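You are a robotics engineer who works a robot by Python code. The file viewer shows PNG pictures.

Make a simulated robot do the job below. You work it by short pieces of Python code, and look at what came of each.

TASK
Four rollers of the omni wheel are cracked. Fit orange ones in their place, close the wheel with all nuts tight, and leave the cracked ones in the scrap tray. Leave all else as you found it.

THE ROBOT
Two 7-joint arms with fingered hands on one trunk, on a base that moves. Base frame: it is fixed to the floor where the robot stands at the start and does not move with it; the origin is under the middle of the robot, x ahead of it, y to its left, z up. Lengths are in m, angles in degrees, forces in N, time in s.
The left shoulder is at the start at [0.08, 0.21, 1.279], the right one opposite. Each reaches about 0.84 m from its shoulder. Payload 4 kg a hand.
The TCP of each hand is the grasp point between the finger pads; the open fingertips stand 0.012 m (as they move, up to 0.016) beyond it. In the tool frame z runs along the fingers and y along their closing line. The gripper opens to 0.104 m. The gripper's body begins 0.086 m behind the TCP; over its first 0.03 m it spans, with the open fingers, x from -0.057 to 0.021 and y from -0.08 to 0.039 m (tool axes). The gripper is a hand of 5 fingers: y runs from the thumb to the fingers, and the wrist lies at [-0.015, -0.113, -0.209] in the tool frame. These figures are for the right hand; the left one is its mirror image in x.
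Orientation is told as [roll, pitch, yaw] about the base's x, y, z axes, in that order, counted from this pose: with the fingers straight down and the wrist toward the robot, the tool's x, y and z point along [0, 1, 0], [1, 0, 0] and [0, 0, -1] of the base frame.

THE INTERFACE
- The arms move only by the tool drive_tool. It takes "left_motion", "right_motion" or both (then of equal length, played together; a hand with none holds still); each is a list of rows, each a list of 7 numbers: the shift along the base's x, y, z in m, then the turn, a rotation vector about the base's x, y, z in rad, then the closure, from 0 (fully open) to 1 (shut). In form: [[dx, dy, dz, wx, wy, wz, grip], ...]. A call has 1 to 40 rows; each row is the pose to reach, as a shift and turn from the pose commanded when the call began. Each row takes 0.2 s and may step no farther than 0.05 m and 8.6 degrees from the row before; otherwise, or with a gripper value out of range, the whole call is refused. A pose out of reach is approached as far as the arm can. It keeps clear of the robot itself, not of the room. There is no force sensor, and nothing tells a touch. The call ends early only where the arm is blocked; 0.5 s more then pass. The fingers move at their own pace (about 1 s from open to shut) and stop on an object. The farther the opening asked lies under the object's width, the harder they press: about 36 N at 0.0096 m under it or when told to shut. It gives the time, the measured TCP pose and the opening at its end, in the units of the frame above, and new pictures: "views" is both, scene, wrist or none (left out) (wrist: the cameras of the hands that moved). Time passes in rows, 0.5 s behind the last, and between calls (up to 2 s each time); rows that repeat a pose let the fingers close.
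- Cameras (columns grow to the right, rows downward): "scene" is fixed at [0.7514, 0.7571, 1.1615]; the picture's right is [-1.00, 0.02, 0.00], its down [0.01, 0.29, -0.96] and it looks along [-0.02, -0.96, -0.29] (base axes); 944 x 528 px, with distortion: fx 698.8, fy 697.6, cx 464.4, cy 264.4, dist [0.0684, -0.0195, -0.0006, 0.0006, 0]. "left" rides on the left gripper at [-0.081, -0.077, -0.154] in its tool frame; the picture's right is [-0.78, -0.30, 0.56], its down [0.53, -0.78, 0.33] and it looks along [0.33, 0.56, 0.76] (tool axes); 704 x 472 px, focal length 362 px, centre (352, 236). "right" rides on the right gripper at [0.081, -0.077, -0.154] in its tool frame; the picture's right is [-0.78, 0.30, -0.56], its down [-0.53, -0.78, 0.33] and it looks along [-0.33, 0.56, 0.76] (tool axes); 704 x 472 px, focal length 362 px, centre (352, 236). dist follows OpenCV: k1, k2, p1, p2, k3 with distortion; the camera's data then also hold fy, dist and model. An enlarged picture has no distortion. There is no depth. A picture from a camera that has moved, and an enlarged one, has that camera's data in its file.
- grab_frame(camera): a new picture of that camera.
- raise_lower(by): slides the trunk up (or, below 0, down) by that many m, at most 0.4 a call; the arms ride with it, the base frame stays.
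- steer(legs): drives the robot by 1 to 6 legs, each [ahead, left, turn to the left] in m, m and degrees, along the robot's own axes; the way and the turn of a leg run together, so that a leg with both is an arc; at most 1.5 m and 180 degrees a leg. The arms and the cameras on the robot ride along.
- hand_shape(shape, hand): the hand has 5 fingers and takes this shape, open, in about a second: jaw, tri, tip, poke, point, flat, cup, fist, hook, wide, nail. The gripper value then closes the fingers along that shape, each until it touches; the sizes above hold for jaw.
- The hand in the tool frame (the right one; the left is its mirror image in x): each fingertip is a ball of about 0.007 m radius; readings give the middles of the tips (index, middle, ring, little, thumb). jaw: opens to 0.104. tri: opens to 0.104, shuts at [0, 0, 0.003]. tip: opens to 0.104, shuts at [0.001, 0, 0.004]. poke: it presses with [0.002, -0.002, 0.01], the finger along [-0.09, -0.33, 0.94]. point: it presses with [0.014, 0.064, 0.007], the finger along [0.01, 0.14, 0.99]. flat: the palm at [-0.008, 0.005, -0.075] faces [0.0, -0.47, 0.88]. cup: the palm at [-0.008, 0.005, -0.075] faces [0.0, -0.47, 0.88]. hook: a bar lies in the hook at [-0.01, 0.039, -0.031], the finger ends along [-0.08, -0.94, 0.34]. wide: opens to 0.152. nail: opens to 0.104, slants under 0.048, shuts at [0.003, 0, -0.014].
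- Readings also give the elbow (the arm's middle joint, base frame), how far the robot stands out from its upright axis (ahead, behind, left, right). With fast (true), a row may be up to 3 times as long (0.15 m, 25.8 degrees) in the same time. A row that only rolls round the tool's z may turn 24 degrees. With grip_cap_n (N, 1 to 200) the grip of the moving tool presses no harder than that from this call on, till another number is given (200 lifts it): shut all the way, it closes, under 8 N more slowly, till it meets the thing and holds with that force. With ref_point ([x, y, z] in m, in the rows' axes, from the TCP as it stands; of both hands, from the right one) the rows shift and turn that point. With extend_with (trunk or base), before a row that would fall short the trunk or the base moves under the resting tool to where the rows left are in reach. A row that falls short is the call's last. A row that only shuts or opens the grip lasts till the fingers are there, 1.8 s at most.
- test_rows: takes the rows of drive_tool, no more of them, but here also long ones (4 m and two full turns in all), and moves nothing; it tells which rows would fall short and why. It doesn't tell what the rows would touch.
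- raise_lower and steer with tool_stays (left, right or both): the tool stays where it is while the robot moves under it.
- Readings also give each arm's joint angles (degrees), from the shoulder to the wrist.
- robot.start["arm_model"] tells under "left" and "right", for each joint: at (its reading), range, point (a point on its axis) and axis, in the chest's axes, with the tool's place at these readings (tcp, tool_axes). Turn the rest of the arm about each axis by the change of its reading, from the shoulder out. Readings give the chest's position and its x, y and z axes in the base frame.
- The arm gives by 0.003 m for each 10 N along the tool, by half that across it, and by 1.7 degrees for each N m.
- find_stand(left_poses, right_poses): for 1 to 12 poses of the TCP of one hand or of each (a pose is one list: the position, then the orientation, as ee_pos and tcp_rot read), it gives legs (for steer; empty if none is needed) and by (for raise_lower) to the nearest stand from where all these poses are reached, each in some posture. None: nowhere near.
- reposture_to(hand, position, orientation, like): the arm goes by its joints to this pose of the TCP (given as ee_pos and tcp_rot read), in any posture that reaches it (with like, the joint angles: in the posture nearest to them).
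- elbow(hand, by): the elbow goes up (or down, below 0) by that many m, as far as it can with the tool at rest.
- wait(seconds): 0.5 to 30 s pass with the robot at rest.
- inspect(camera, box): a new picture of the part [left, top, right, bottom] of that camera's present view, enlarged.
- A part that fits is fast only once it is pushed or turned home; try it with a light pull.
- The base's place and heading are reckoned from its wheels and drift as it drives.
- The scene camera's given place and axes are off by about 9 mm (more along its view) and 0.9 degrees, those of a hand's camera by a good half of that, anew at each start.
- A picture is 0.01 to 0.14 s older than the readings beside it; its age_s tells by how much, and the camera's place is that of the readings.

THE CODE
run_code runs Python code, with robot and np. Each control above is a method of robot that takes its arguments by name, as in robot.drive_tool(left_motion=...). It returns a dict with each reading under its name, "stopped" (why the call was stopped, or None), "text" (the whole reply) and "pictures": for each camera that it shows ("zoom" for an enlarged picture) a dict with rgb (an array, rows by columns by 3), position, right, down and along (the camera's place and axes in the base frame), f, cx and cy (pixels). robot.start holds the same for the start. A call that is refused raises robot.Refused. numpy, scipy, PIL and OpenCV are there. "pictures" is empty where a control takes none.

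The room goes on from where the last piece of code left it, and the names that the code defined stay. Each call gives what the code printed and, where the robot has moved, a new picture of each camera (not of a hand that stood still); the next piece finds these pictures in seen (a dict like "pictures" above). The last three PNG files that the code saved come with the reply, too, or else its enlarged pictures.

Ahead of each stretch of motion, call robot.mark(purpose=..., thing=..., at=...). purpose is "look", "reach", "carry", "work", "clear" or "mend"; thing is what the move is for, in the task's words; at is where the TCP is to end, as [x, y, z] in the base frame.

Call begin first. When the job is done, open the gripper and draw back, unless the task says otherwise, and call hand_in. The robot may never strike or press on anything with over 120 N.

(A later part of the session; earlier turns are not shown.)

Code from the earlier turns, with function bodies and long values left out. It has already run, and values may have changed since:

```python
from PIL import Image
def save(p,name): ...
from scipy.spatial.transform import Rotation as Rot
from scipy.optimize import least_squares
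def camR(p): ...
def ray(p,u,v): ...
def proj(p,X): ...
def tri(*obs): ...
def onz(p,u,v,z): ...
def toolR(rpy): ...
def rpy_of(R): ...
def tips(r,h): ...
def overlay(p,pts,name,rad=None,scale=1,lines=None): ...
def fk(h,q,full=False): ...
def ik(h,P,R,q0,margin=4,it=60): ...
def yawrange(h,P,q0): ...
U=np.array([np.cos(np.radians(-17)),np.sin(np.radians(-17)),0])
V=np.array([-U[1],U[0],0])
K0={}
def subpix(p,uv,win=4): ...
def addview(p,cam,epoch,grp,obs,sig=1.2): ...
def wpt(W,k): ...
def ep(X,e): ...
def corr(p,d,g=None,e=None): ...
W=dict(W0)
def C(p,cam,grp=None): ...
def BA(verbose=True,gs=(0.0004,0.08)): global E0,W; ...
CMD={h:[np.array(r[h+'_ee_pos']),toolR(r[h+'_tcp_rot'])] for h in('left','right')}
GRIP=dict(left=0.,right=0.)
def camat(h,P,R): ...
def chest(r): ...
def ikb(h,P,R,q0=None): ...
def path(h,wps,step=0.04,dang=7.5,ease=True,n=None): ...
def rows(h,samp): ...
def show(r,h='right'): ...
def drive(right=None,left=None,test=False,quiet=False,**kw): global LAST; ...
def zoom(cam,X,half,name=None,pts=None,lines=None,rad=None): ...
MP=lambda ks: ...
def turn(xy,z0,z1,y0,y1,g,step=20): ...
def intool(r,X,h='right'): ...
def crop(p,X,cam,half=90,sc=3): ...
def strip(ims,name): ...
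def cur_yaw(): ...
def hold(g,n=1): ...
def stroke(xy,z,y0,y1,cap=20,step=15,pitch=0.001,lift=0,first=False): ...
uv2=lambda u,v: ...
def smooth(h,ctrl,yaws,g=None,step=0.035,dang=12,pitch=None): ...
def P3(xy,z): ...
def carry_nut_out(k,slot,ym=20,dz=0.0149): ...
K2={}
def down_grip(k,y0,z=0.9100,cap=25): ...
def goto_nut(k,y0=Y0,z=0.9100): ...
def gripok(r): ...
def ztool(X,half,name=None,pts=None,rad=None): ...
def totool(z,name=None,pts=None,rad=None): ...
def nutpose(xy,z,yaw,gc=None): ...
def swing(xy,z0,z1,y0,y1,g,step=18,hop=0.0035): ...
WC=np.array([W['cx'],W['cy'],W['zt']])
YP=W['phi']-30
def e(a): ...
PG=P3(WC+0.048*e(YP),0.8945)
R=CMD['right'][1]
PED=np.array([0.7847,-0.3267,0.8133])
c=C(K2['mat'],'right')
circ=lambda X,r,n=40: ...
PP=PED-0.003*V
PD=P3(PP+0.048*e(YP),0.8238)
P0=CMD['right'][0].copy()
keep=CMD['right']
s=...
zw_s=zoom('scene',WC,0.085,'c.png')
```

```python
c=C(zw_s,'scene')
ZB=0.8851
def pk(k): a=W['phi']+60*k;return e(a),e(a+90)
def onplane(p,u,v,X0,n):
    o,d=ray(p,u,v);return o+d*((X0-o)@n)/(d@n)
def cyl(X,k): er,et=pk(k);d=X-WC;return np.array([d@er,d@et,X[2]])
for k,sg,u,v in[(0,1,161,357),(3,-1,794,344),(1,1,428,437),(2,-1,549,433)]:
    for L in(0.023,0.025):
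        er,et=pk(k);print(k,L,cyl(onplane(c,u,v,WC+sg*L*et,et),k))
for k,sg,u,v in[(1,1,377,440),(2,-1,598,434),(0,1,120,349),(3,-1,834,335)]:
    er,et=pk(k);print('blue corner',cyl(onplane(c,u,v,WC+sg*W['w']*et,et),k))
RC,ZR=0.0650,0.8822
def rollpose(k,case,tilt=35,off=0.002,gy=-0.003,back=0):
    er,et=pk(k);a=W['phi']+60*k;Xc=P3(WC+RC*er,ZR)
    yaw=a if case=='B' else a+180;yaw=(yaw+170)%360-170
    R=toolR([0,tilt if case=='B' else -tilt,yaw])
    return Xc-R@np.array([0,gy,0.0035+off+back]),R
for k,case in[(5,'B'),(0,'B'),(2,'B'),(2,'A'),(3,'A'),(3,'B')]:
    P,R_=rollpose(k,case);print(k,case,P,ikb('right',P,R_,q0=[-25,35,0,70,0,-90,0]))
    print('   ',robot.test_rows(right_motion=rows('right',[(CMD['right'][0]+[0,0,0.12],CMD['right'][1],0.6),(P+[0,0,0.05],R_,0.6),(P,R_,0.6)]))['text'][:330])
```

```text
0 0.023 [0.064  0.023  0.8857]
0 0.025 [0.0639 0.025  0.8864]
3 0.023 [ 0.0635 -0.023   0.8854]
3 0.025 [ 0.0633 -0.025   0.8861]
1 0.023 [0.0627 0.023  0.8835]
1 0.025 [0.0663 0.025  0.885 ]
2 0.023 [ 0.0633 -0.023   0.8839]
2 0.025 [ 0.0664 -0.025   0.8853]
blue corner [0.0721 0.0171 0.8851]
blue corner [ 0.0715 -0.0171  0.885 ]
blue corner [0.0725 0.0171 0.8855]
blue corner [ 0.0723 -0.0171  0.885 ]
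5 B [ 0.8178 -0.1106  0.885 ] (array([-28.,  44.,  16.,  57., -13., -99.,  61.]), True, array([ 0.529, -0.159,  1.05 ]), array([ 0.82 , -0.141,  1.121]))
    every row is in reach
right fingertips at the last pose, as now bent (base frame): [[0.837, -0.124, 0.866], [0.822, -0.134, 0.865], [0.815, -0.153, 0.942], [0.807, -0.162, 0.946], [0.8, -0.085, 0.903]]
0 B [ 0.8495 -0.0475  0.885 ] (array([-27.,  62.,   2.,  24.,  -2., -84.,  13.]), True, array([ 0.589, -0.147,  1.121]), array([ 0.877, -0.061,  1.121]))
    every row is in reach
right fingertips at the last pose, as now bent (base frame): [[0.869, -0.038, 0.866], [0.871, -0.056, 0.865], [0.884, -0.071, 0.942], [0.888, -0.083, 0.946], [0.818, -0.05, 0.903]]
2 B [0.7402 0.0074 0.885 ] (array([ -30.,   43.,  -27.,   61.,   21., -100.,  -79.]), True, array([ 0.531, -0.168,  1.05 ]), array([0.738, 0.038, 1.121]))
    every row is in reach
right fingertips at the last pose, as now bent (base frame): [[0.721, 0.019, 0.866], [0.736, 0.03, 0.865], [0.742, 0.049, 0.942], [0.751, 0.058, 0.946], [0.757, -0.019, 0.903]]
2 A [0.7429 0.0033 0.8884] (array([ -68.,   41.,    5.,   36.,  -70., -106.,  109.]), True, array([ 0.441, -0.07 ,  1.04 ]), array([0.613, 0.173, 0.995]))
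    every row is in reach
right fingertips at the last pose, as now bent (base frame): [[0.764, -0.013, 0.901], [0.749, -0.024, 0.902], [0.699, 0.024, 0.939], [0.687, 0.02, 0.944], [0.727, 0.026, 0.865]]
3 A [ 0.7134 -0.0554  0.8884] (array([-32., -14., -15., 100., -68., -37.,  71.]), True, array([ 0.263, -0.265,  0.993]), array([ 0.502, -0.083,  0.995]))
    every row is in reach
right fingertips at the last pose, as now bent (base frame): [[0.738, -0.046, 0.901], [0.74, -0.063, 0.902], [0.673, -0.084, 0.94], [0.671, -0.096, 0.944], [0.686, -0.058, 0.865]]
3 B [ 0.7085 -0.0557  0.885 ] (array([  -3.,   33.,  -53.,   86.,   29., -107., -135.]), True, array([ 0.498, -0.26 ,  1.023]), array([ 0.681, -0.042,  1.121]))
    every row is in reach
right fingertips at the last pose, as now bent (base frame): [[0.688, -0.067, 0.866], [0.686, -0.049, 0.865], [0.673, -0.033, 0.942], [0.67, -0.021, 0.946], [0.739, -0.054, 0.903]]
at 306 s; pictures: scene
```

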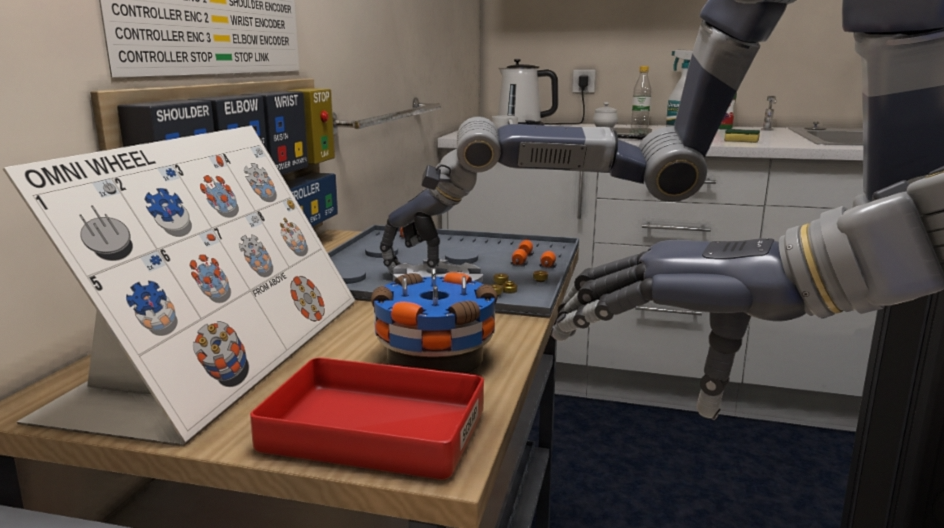

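```python
from scipy.interpolate import PchipInterpolator as PI
CUR=dict(rpy=np.array([0,0,YP]))
def flow(wps,step=0.035,dang=7.5,h='right',minrows=1.5):
    """wps: (P,[roll,pitch,yaw],grip); continuous Euler angles"""
    e0=rpy_of(CMD[h][1]);e1=np.array(wps[0][1],float);e0[2]+=360*round((e1[2]-e0[2])/360)
    A=np.array([np.r_[CMD[h][0],e0,GRIP[h]]]+[np.r_[P,a,g] for P,a,g in wps])
    ang=[np.degrees(Rot.from_matrix(toolR(b[3:6])@toolR(a[3:6]).T).magnitude()) for a,b in zip(A,A[1:])]
    L=np.maximum(np.maximum(np.linalg.norm(np.diff(A[:,:3],axis=0),axis=1)/step,np.array(ang)/dang),minrows)
    S=np.r_[0,np.cumsum(L)];n=int(np.ceil(S[-1]*1.15));f=PI(S,A)
    return [(x[:3],toolR(x[3:6]),float(x[6])) for x in f(np.linspace(0,S[-1],n+1)[1:])]
def gw(w): return 1-w/0.1030
def rollrpy(k,case,tilt=35):
    a=W['phi']+60*k;yaw=a if case=='B' else a+180;return np.array([0,tilt if case=='B' else -tilt,(yaw+170)%360-170])
def rollpose(k,case,tilt=35,off=0.002,gy=-0.002,back=0):
    er,et=pk(k);R=toolR(rollrpy(k,case,tilt))
    return P3(WC+RC*er,ZR)-R@np.array([0,gy,0.0035+off+back]),R
RC,ZR=0.0637,0.8828
RM,RE,HL,AL,AR=0.0135,0.0105,0.016,0.0235,0.002
def rollerlines(Xc,ax,cam=None):
    ax=np.array(ax)/np.linalg.norm(ax);a=np.cross(ax,[0,0,1.]);a/=np.linalg.norm(a);b=np.cross(a,ax)
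    ring=lambda t,r:[Xc+t*ax+r*(np.cos(p)*a+np.sin(p)*b) for p in np.linspace(0,2*np.pi,37)]
    return [ring(-HL,RE),ring(0,RM),ring(HL,RE),ring(AL,AR),ring(-AL,AR)]
P5,R5=rollpose(5,'B');P5b,_=rollpose(5,'B',back=0.035);a5=rollrpy(5,'B')
robot.mark(purpose='reach',thing='cracked roller',at=list(map(float,P5)))
P0=CMD['right'][0].copy()
s=hold(gw(0.068));GRIP['right']=gw(0.068)
s+=flow([(P0+[0,0,0.015],[0,0,YP],gw(0.068)),(P0+[0,0,0.05],[0,2,YP-2],gw(0.066)),(P3(0.5*P0+0.5*P5b,0.93),[0,20,-42],gw(0.05)),(P5b+[0.003,-0.01,0.012],a5,gw(0.038)),(P5b,a5,gw(0.037))])
r=drive(right=s,fast=True)
LN=sum([rollerlines(P3(WC+RC*pk(k)[0],ZR),pk(k)[1]) for k in range(6)],[])
t=tips(r,'right')
zr5=zoom('right',WC+0.03*pk(5)[0],0.1,'a.png',lines=LN);zs5=zoom('scene',WC+[0.02,0,0],0.085,'b.png',t,rad=0.007,lines=LN);zoom('right',WC+RC*pk(5)[0]-[0,0,0.012],0.04,'c.png');
```

```text
t 310.8 right [0.8282, -0.1263, 0.9146] [0.1, 35.0, -56.9] w 0.037 err mm [ 0.5 -0.7 -0.2] deg [ 0.  -0.1 -0.3] stopped None
   tips [0.0082, 0.0261, 0.0038] [-0.0089, 0.0262, 0.0041] [-0.0002, -0.0271, 0.0025] q [-1.9, 49.3, -32.6, 59.3, 22.7, -101.8, 76.8] elb [0.5606, -0.2661, 1.0706] chest z 1.279
at 311 s; pictures: scene, right, a.png, b.png, c.png
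```

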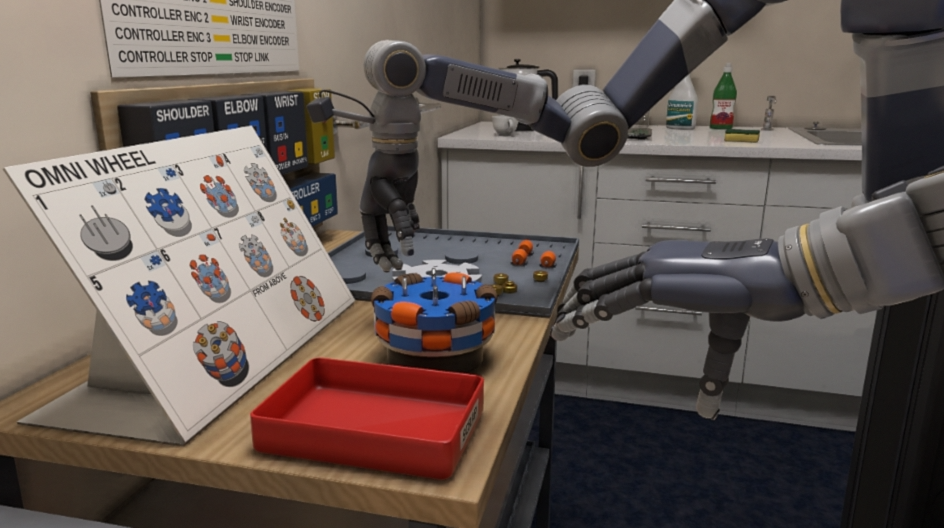

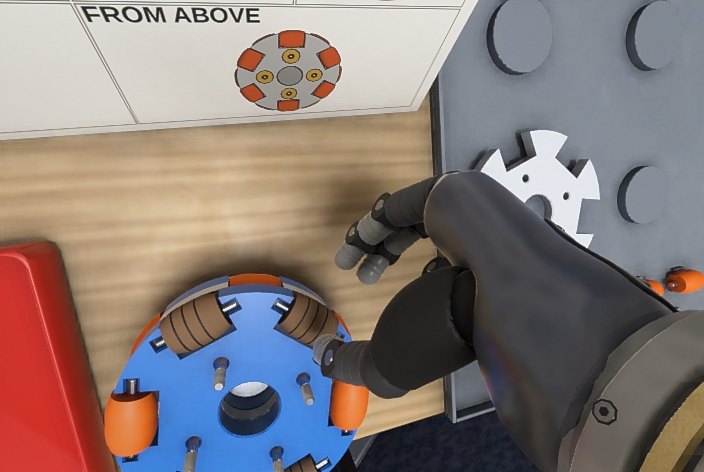

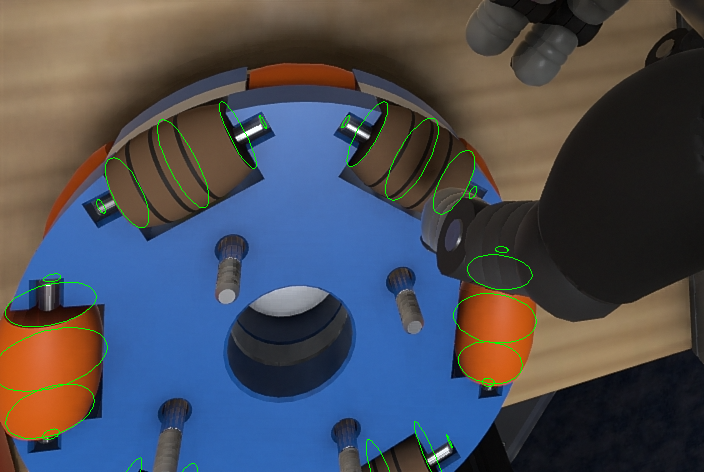

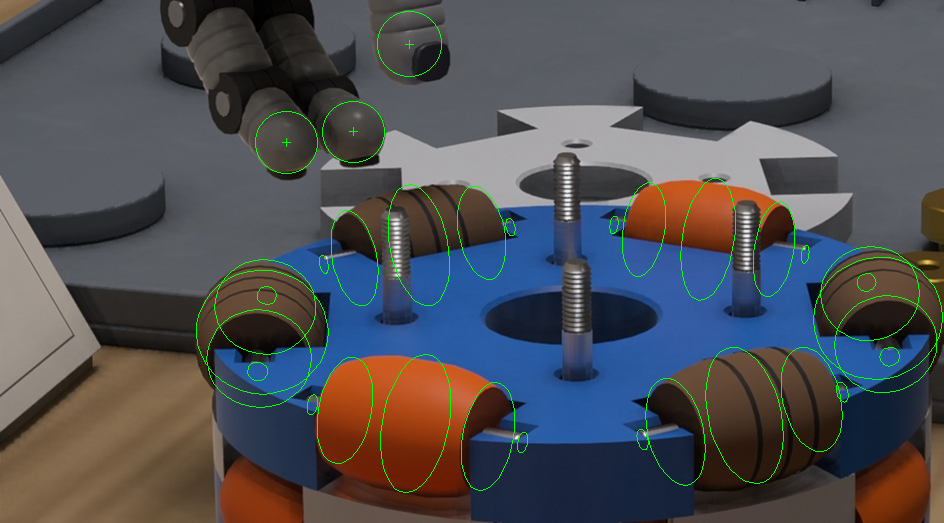

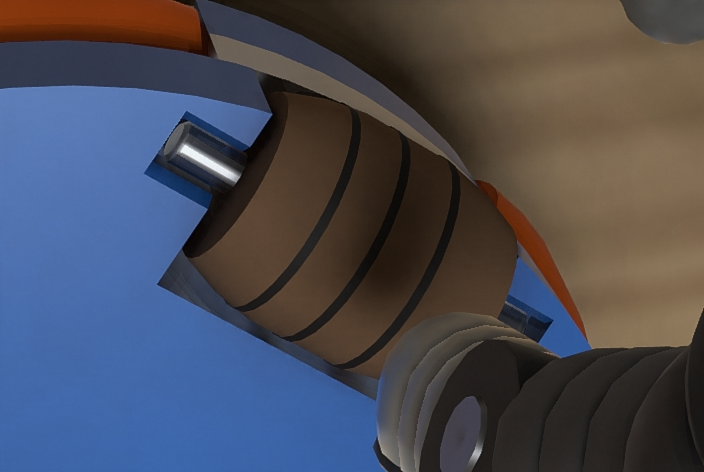

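```python
RM=0.013
def roll_in(k,case,cap=9,w=0.037,**kw):
    P,R_=rollpose(k,case,**kw)
    s=[(rollpose(k,case,back=b,**kw)[0],R_,gw(w)) for b in(0.022,0.010,0.003,0)]
    return drive(right=s+[(P,R_,1.0)],grip_cap_n=cap)
r=roll_in(5,'B')
t=tips(r,'right')
ref5=ztool([0,0,0.004],0.05,'a.png',np.array(r['right_fingertips']),0.007);zoom('scene',WC+[0.02,0,0],0.085,'b.png',t,rad=0.007);
```

```text
t 313.2 right [0.8173, -0.1091, 0.8867] [0.0, 34.9, -56.7] w 0.0165 err mm [ 0.7 -0.3  0.5] deg [-0.1 -0.1 -0.1] stopped None
   tips [0.0086, 0.0143, 0.0057] [-0.009, 0.0132, 0.0041] [0.0003, -0.0224, 0.0038] q [-3.5, 45.9, -33.2, 59.2, 21.4, -98.7, 78.7] elb [0.5501, -0.2598, 1.0609] chest z 1.279
at 313 s; pictures: scene, right, a.png, b.png
```

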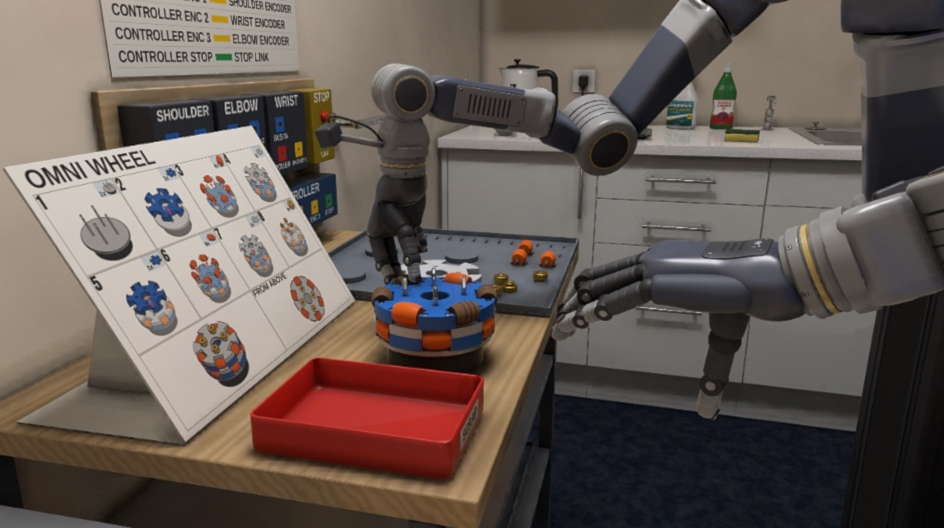

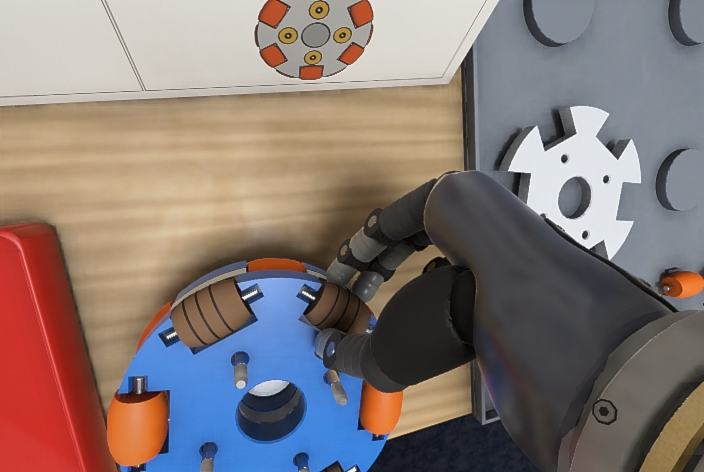

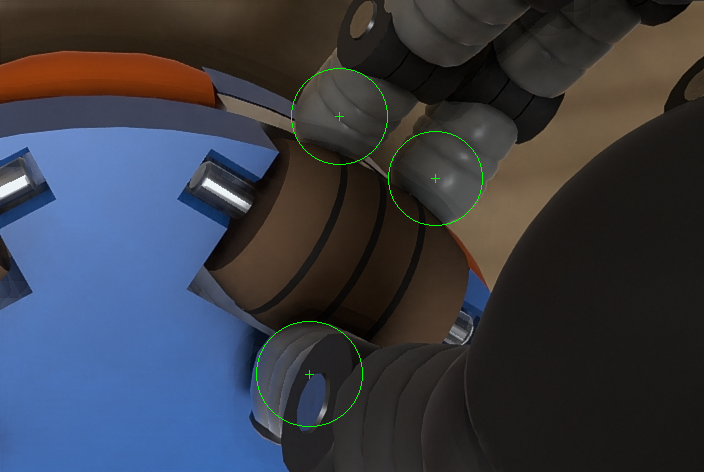

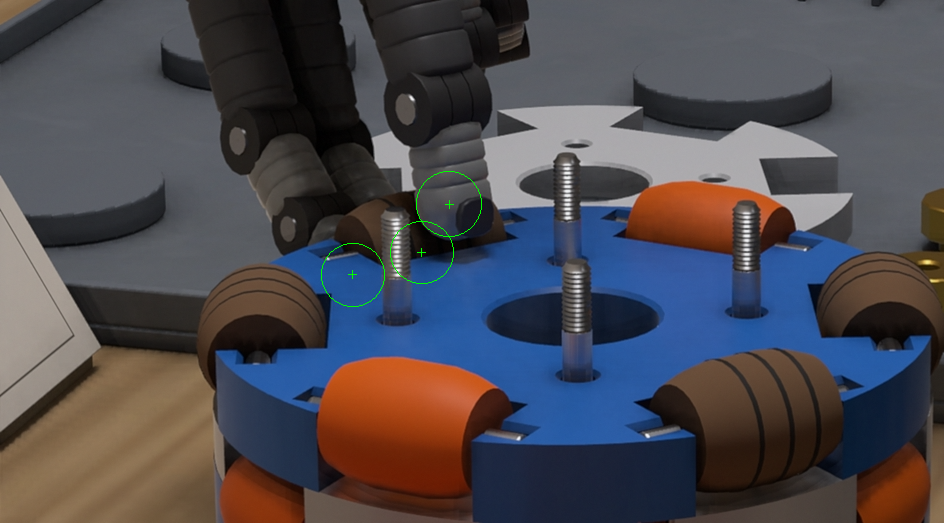

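```python
K2['plate_on_mat']=robot.inspect(camera='right',box=[470,95,690,270])['pictures']['zoom'];K2['plate_on_mat_cmd']=[x.copy() for x in CMD['right']]
TRAY=[uv2(0.80,0.352),uv2(0.755,0.37),uv2(0.745,0.335),uv2(0.715,0.36)]
robot.mark(purpose='carry',thing='cracked roller',at=list(map(float,P3(TRAY[0],0.823))))
def roll_lift(k):
    P0,R_=CMD['right'];er=pk(k)[0]
    return drive(right=[(P0+[0,0,d]+er*o,R_,1.0) for d,o in((0.003,0),(0.008,0),(0.016,0.001),(0.028,0.002))])
r=roll_lift(5)
t=tips(r,'right')
held5=ztool([0,0,0.004],0.05,'a.png',np.array(r['right_fingertips']),0.007);zoom('scene',WC+[0.02,0,0.01],0.085,'b.png');
overlay(C(K0['s_tray'],'scene'),[P3(x,0.805) for x in TRAY],'c.png',lines=[[u*U+v*V+[0,0,0.837] for u,v in[(0.672,.29),(.86,.29),(.86,.425),(.672,.425),(.672,.29)]]])
```

```text
t 314.5 right [0.8186, -0.1111, 0.9142] [0.1, 35.1, -56.7] w 0.0132 err mm [ 0.9 -0.6  0. ] deg [ 0.1 -0.  -0.1] stopped None
   tips [0.0083, 0.0059, 0.0017] [-0.0085, 0.0055, 0.0001] [0.0007, -0.0082, -0.0002] q [-3.4, 47.8, -32.3, 61.8, 22.0, -103.0, 78.9] elb [0.5591, -0.2603, 1.066] chest z 1.279
at 315 s; pictures: scene, right, a.png, b.png, c.png
```

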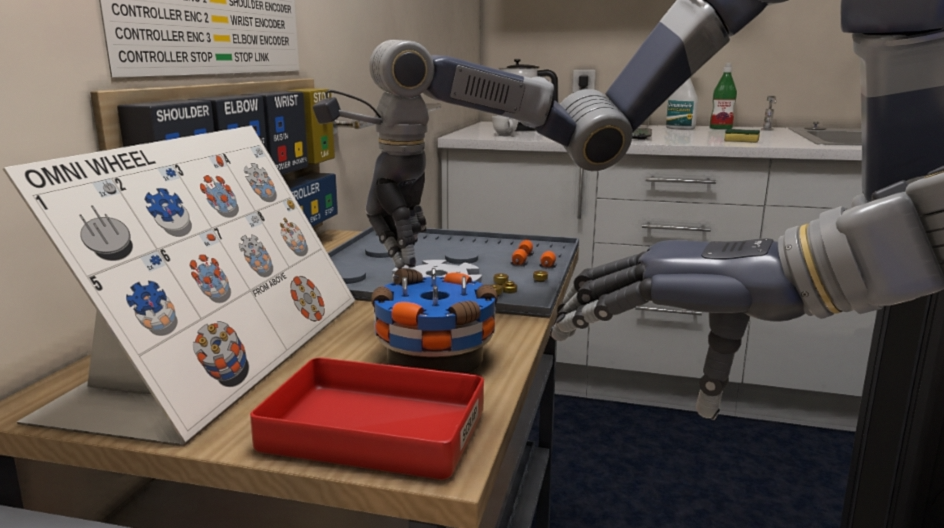

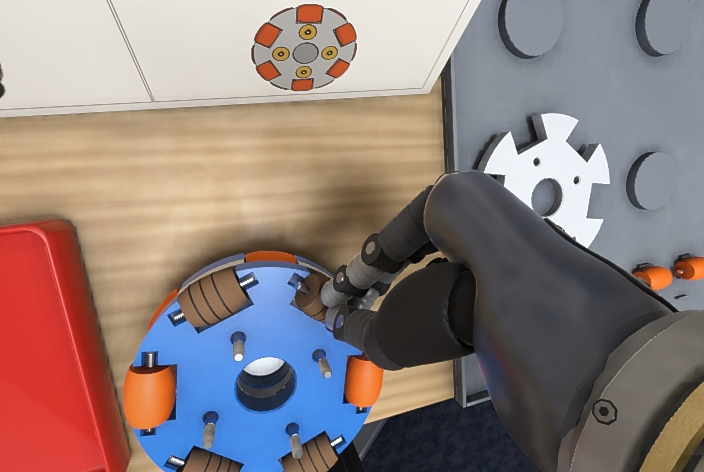

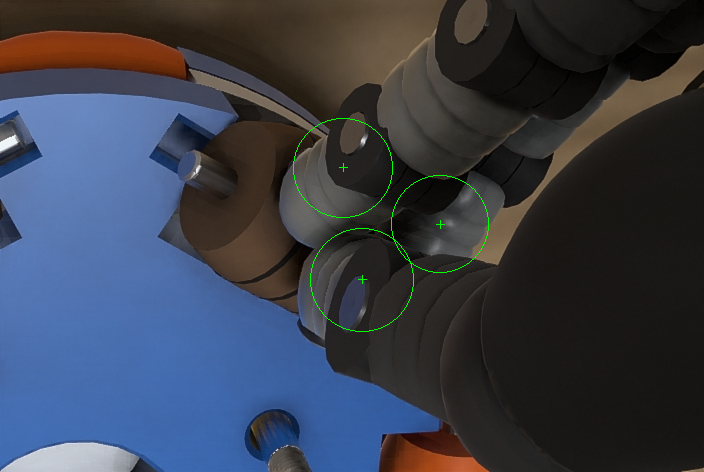

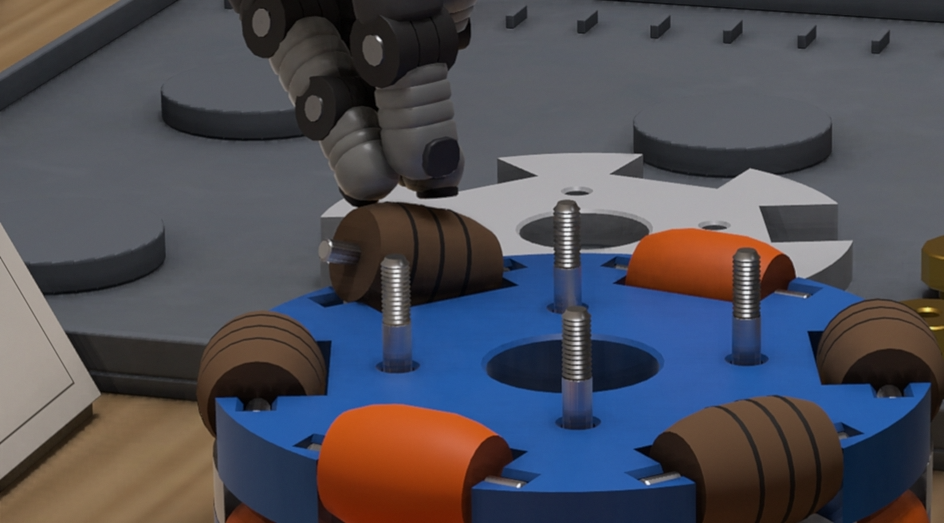

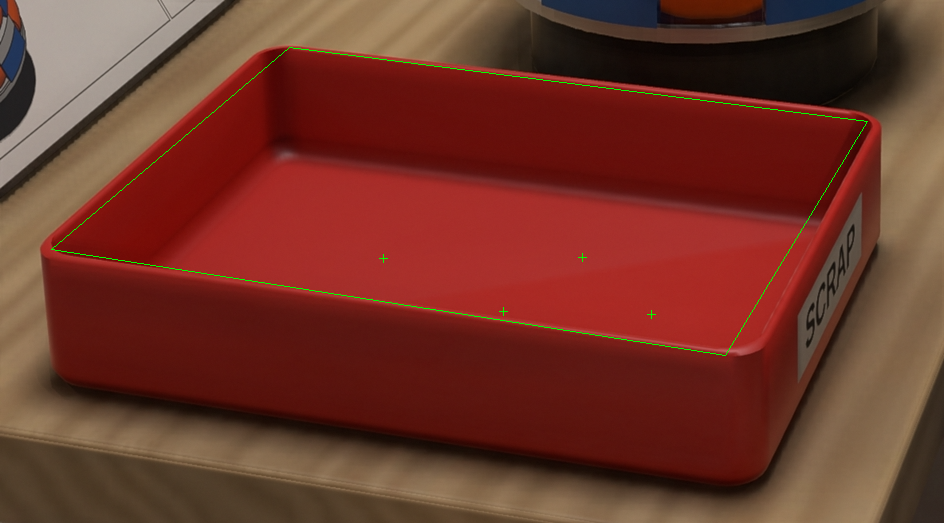

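```python
Xp=P3(WC+RC*pk(5)[0],0.889)
za=zoom('scene',Xp,0.03,'a.png');zb_=zoom('right',Xp,0.04,'b.png');zc=zoom('left',Xp,0.04,'c.png')
print('seated roller in tool',[onz(ref5,203,174,z) for z in(0.004,0.005,0.006)])
```

```text
seated roller in tool [array([ 0.0251, -0.0053,  0.004 ]), array([ 0.0248, -0.0049,  0.005 ]), array([ 0.0244, -0.0044,  0.006 ])]
at 315 s; pictures: a.png, b.png, c.png
```

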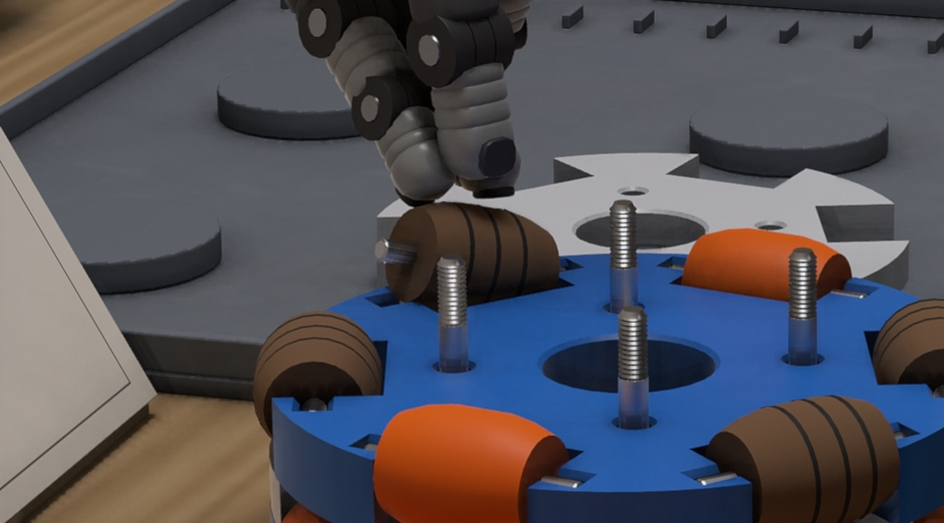

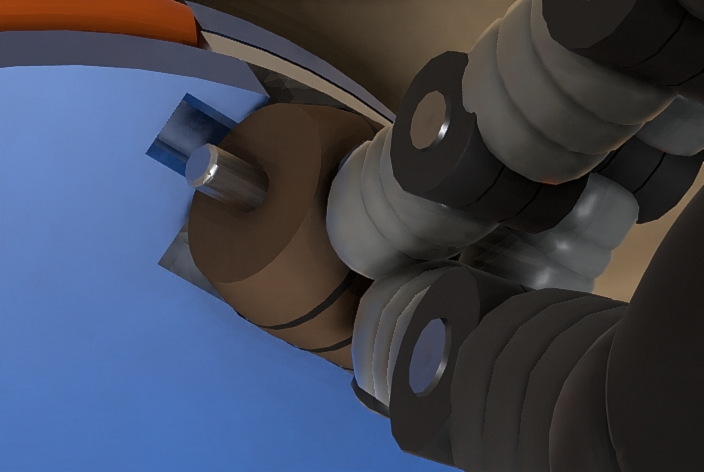

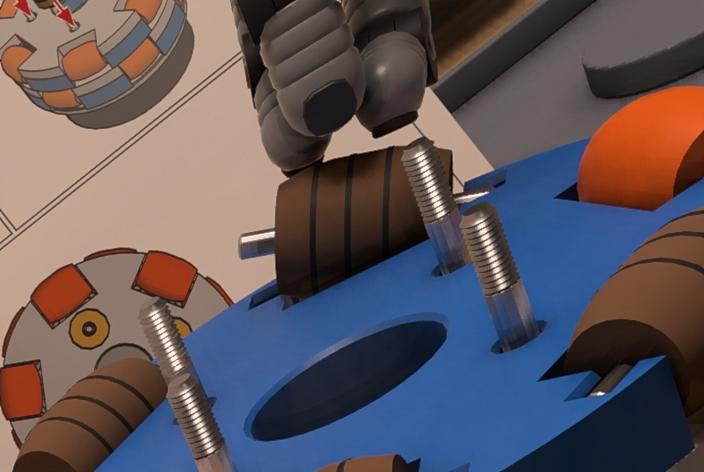

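```python
def bpt(k,s,o): er,et=pk(k);return P3(WC+(0.0725 if o=='o' else 0.0502)*er+s*0.0171*et,ZB)
def pose_from(q,R,P0,pts):
    """q: picture with camera in tool frame; solve the TCP position (rotation given) from base points"""
    X=np.array([p[0] for p in pts]);uv=np.array([p[1] for p in pts],float)
    f=lambda P:(proj(q,(X-P)@R)-uv).ravel()
    s=least_squares(f,P0);return s.x,np.sqrt((s.fun**2).mean())
P5,R5=rollpose(5,'B')
Pq,rms=pose_from(ref5,R5,P5,[(bpt(5,1,'o'),(279,150)),(bpt(5,1,'i'),(188,289)),(bpt(0,-1,'i'),(32,293))])
print('hand by picture - commanded, tool axes',R5.T@(Pq-P5),rms,'roller in tool',R5.T@(P3(WC+RC*pk(5)[0],ZR)-Pq))
X1,res=tri((C(za,'scene'),381,251),(C(zb_,'right'),202,165),(C(zc,'left'),241,247));print(cyl(X1,5),res)
print(cyl(onplane(C(zc,'left'),491,192,WC+RC*pk(5)[0],pk(5)[0]),5))
for k,z,uv in[(5,zr5,None)]:pass
# seated axle tips from two cameras
print('P0 +t axle',cyl(tri((C(zs5,'scene'),259,359),(C(zr5,'right'),101,206))[0],0),'P1 +t',cyl(tri((C(zs5,'scene'),523,438),(C(zr5,'right'),50,440))[0],1))
```

```text
hand by picture - commanded, tool axes [-0.0007  0.0027 -0.0009] 1.0713110983234198 roller in tool [ 0.0007 -0.0047  0.0064]
[0.0643 0.0219 0.8971] [0.001, 0.001, 0.0017]
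[ 0.0637 -0.0249  0.8853]
P0 +t axle [0.0639 0.0226 0.8849] P1 +t [0.0638 0.024  0.884 ]
at 315 s; pictures: none, as the robot has not moved
```

```python
er,et=pk(5);Xc=P3(WC+0.064*er-0.0015*et,0.8908)
Rt=Rot.from_rotvec(er*np.radians(14)).as_matrix()
print((Rt@et),'should rise toward +t')
Rg=Rt@R5
GRL=np.array([0.0,-0.005,0.0033])
Pg=Xc-Rg@GRL
robot.mark(purpose='mend',thing='cracked roller',at=list(map(float,Pg)))
g=gw(0.040)
s=path('right',[(Pg-Rg[:,2]*0.026,Rg,g)],step=0.01,dang=5,ease=False)
s+=[(Pg-Rg[:,2]*b,Rg,g) for b in(0.024,0.012,0.004,0)]
r=drive(right=s+[(Pg,Rg,1.0)],grip_cap_n=6)
t=tips(r,'right')
q1=ztool([0,0,0.004],0.05,'a.png',np.array(r['right_fingertips']),0.007);zoom('scene',Xp,0.03,'b.png',t,rad=0.007);zoom('left',Xp,0.04,'c.png');
```

```text
[0.8105 0.5334 0.2419] should rise toward +t
t 318.6 right [0.8156, -0.1117, 0.8908] [16.8, 33.8, -47.1] w 0.0165 err mm [-0.6 -0.8  0.2] deg [-0.1  0.1  0. ] stopped None
   tips [0.0087, 0.0098, 0.004] [-0.0077, 0.01, 0.004] [0.0004, -0.0254, 0.0034] q [2.9, 35.5, -31.6, 74.0, 19.8, -90.5, 75.7] elb [0.5014, -0.2726, 1.0242] chest z 1.279
at 319 s; pictures: scene, right, a.png, b.png, c.png
```

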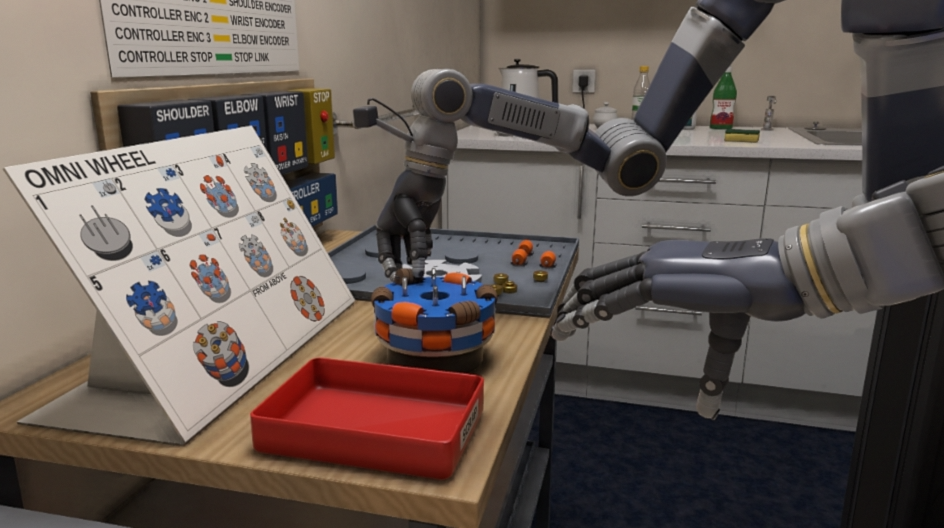

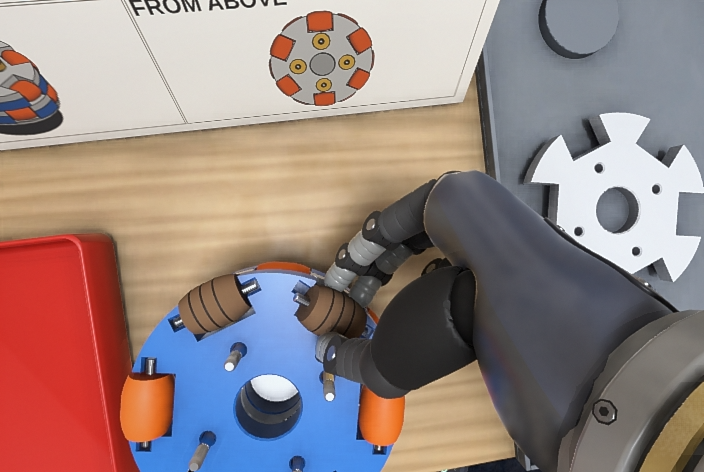

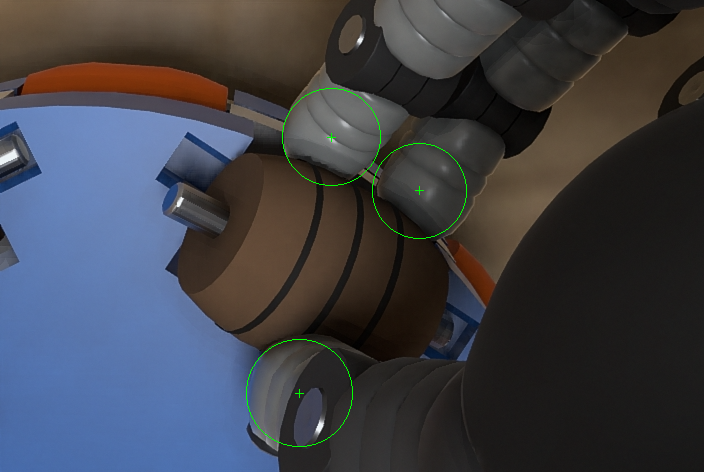

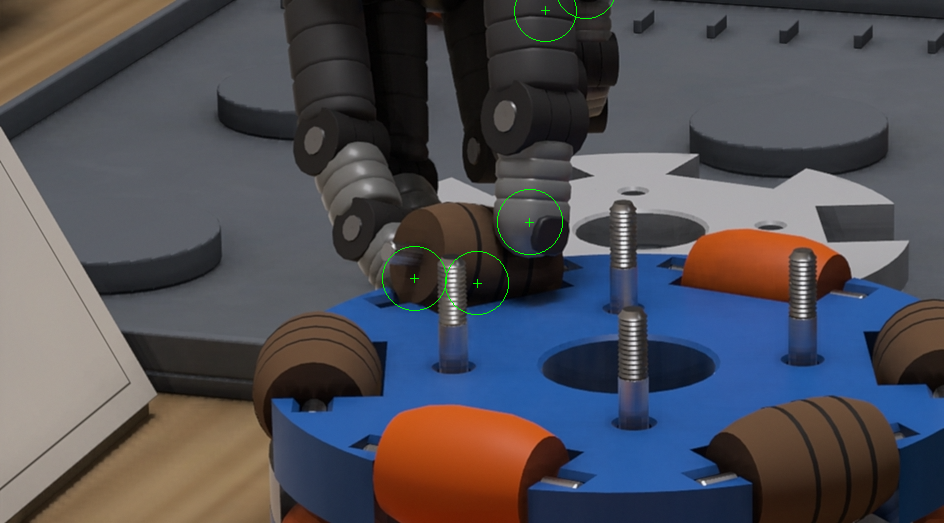

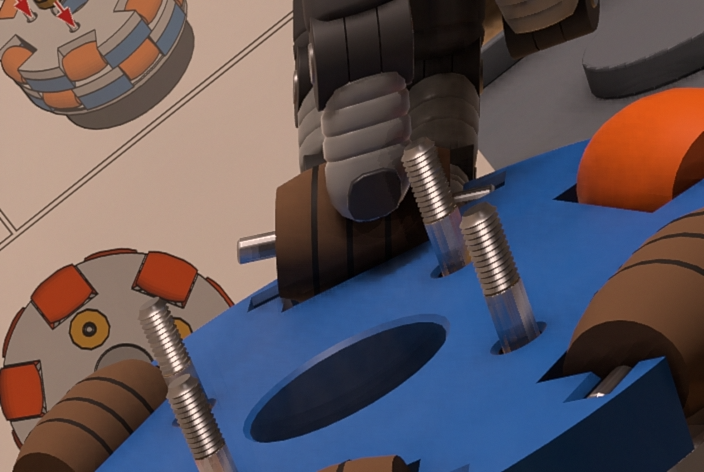

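```python
P0,R_=CMD['right'];er=pk(5)[0]
r=drive(right=[(P0+[0,0,d]+er*o,R_,1.0) for d,o in((0.003,0.001),(0.009,0.002),(0.018,0.002))])
t=tips(r,'right')
q2=ztool([0,0,0.004],0.05,'a.png',np.array(r['right_fingertips']),0.007);zoom('scene',Xp+[0,0,0.01],0.03,'b.png');zoom('left',Xp+[0,0,0.01],0.04,'c.png');
```

```text
t 319.7 right [0.817, -0.1139, 0.9071] [16.7, 33.8, -47.1] w 0.0162 err mm [-0.3 -1.4 -1.5] deg [-0.1  0.1  0.1] stopped None
   tips [0.0087, 0.0098, 0.004] [-0.0084, 0.0083, 0.004] [0.0004, -0.0254, 0.0034] q [3.8, 37.1, -32.6, 75.6, 21.2, -93.0, 76.6] elb [0.5098, -0.2744, 1.0282] chest z 1.2787
at 320 s; pictures: scene, right, a.png, b.png, c.png
```

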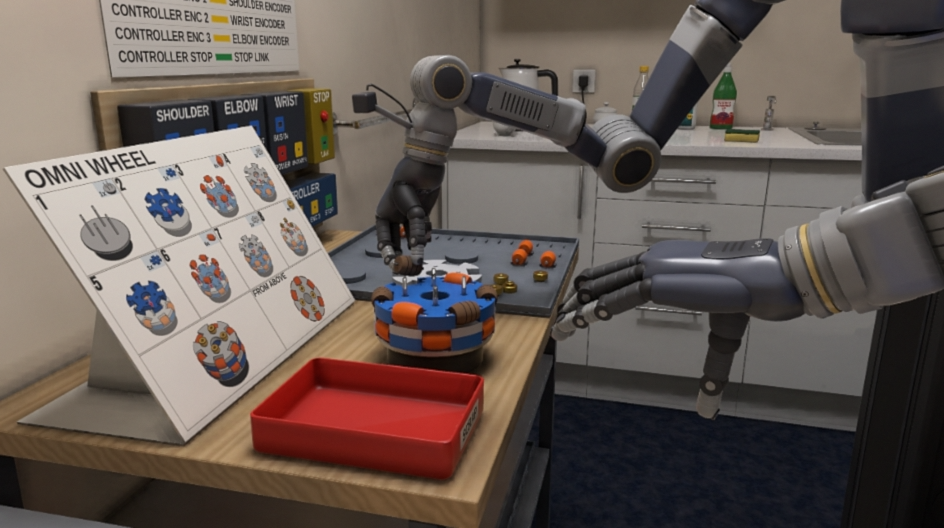

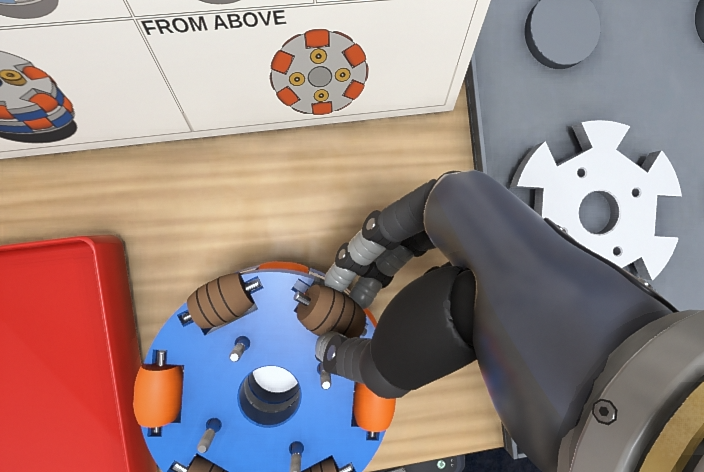

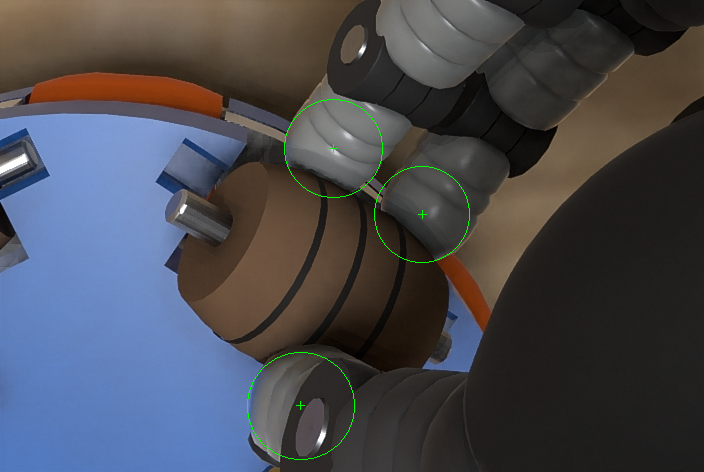

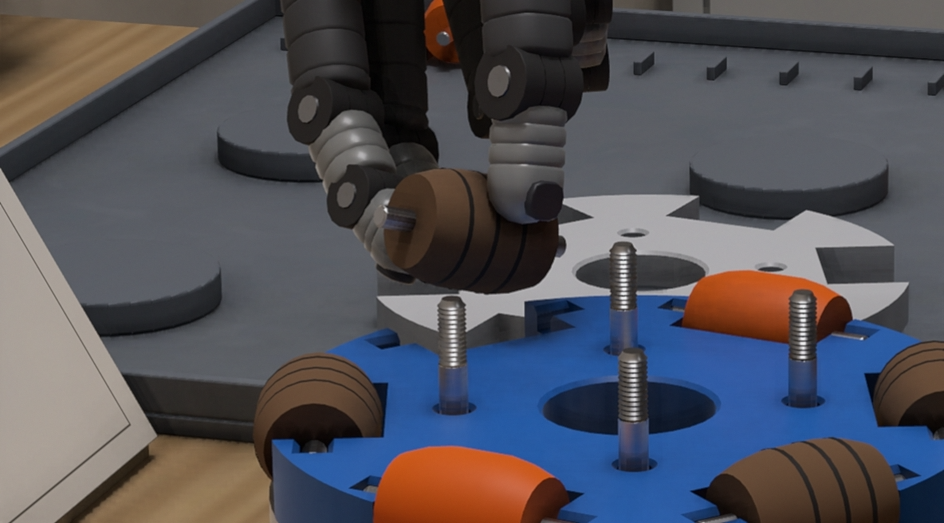

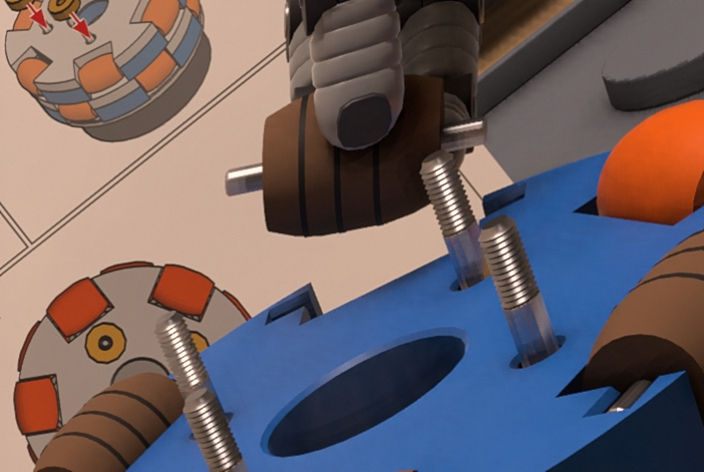

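```python
GH=np.array([0,-0.007,0.0035])
def to_tray(i,a,via=None):
    R_=toolR(a);Pe=P3(TRAY[i],0.8205)-R_@GH
    robot.mark(purpose='carry',thing='cracked roller',at=list(map(float,Pe)))
    P0=CMD['right'][0].copy();a=np.array(a,float);a0=rpy_of(CMD['right'][1]);a0[2]+=360*round((a[2]-a0[2])/360);m=lambda f:a0+(a-a0)*f
    wp=[(P3(0.95*P0+0.05*Pe,0.942),m(0.12),1),(P3(0.5*P0+0.5*Pe,0.945),m(0.5),1),(P3(0.08*P0+0.92*Pe,0.895),m(0.88),1),(P3(Pe,0.845),m(1),1),(Pe,a,1)]
    return drive(right=flow(via or wp,step=0.034,dang=6.3))
r=to_tray(0,[0,8,-35])
q3=ztool([0,0,0.004],0.05,'a.png',np.array(r['right_fingertips']),0.007);zoom('scene',P3(TRAY[0],0.82),0.08,'b.png');
```

```text
t 323.1 right [0.8712, 0.0922, 0.8626] [0.7, 8.9, -35.4] w 0.0 err mm [-2.8 -6.3 39.6] deg [ 1.1  0.3 -0.5] stopped None
   tips [0.0077, 0.0024, 0.0033] [-0.0087, 0.0021, 0.0033] [-0.0002, -0.0056, 0.0034] q [-46.5, 70.2, -42.3, 3.5, 12.1, -66.9, 85.2] elb [0.5793, -0.069, 1.1637] chest z 1.2786
at 323 s; pictures: scene, right, a.png, b.png
```

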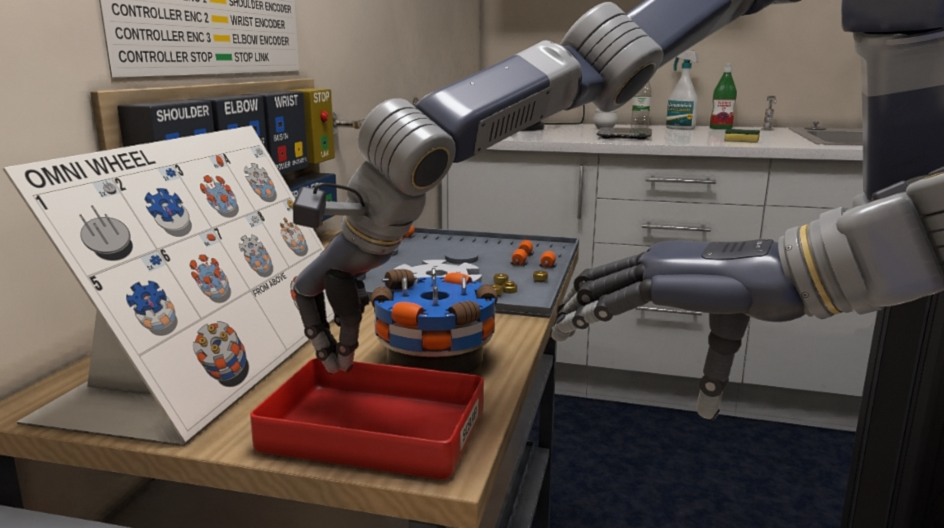

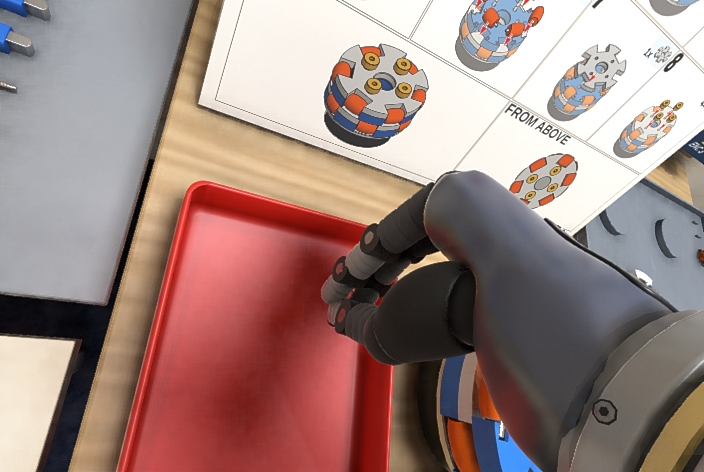

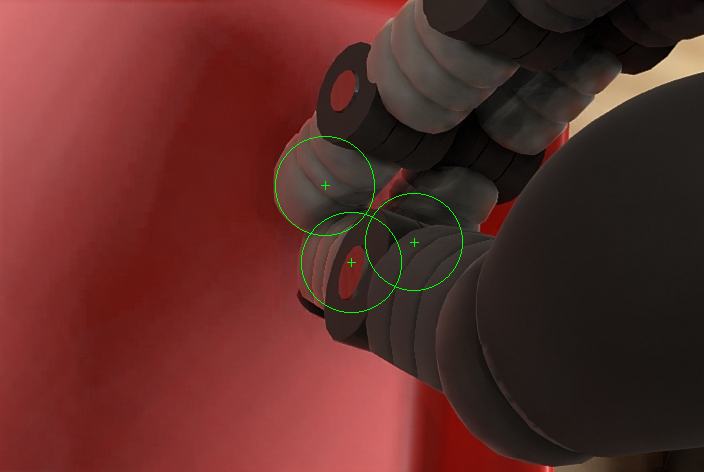

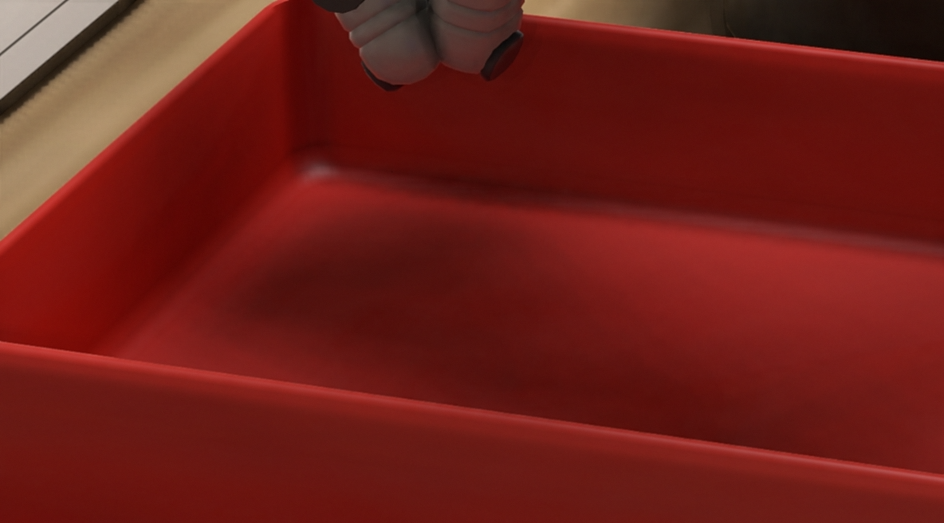

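```python
print(r['text'][-700:]);print(r['text'][:200])
za=zoom('scene',Xp,0.03,'a.png');zc=zoom('left',Xp,0.04,'c.png')
def tcrop(q,X,half=200):
    u,v=proj(q,np.array(X))[0];return Image.fromarray(np.asarray(q['rgb']).astype(np.uint8)).crop((int(u-half),int(v-half),int(u+half),int(v+half)))
strip([tcrop(q,[0,0,0.004]) for q in(ref5,q1,q2)],'b.png')
for q,uv in((ref5,(203,174)),(q1,(172,200)),(q2,(177,208))): print([onplane(q,*uv,np.array([x,0,0]),np.array([1.,0,0])) for x in(0.024,0.025)])
```

```text
.0033], [-0.0087, 0.0021, 0.0033], [-0.0252, -0.0039, -0.0663], [-0.0373, -0.0054, -0.0718], [-0.0002, -0.0056, 0.0034]]
right_joint angles: [-46.5, 70.2, -42.3, 3.5, 12.1, -66.9, 85.2]
right_elbow: [0.5793, -0.069, 1.1637]
right hand out of reach, approached as far as the arm can: row 11 (row 11: joint 4 at its end (1 is at the shoulder); short by 0.017 m and 1.0 degrees)
right joints allow a turn about the tool's z of: [0.0, -100.0]
trunk travel left (down, up): [-0.654, 0.186]
robot x, y, heading: [0.3012, -0.0052, -9.7]
stands out: [0.597, 0.27, 0.458, 0.3]
chest position: [0.3056, -0.0035, 1.2786]
chest axes: [[0.9855, -0.1694, -0.0018], [0.1694, 0.9855, -0.0011], [0.0019, 0.0008, 1.0]]
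time: 323.1
left_ee_pos: [0.6101, 0.2607, 0.9389]
left_tcp_rot: [-5.0, -25.1, -27.8]
left_grip_width: 0.1035
left_shape: jaw
left_fingertips: [[-0.0056, 0.0577, 0.0026], [0.0115, 0.0592, 0.0043], [0.0
[array([ 0.024 , -0.0038,  0.0072]), array([ 0.025 , -0.0052,  0.0043])]
[array([ 0.024 , -0.0068,  0.0131]), array([ 0.025 , -0.0081,  0.0101])]
[array([ 0.024 , -0.0065,  0.0121]), array([ 0.025 , -0.0078,  0.0091])]
at 323 s; pictures: a.png, c.png, b.png
```

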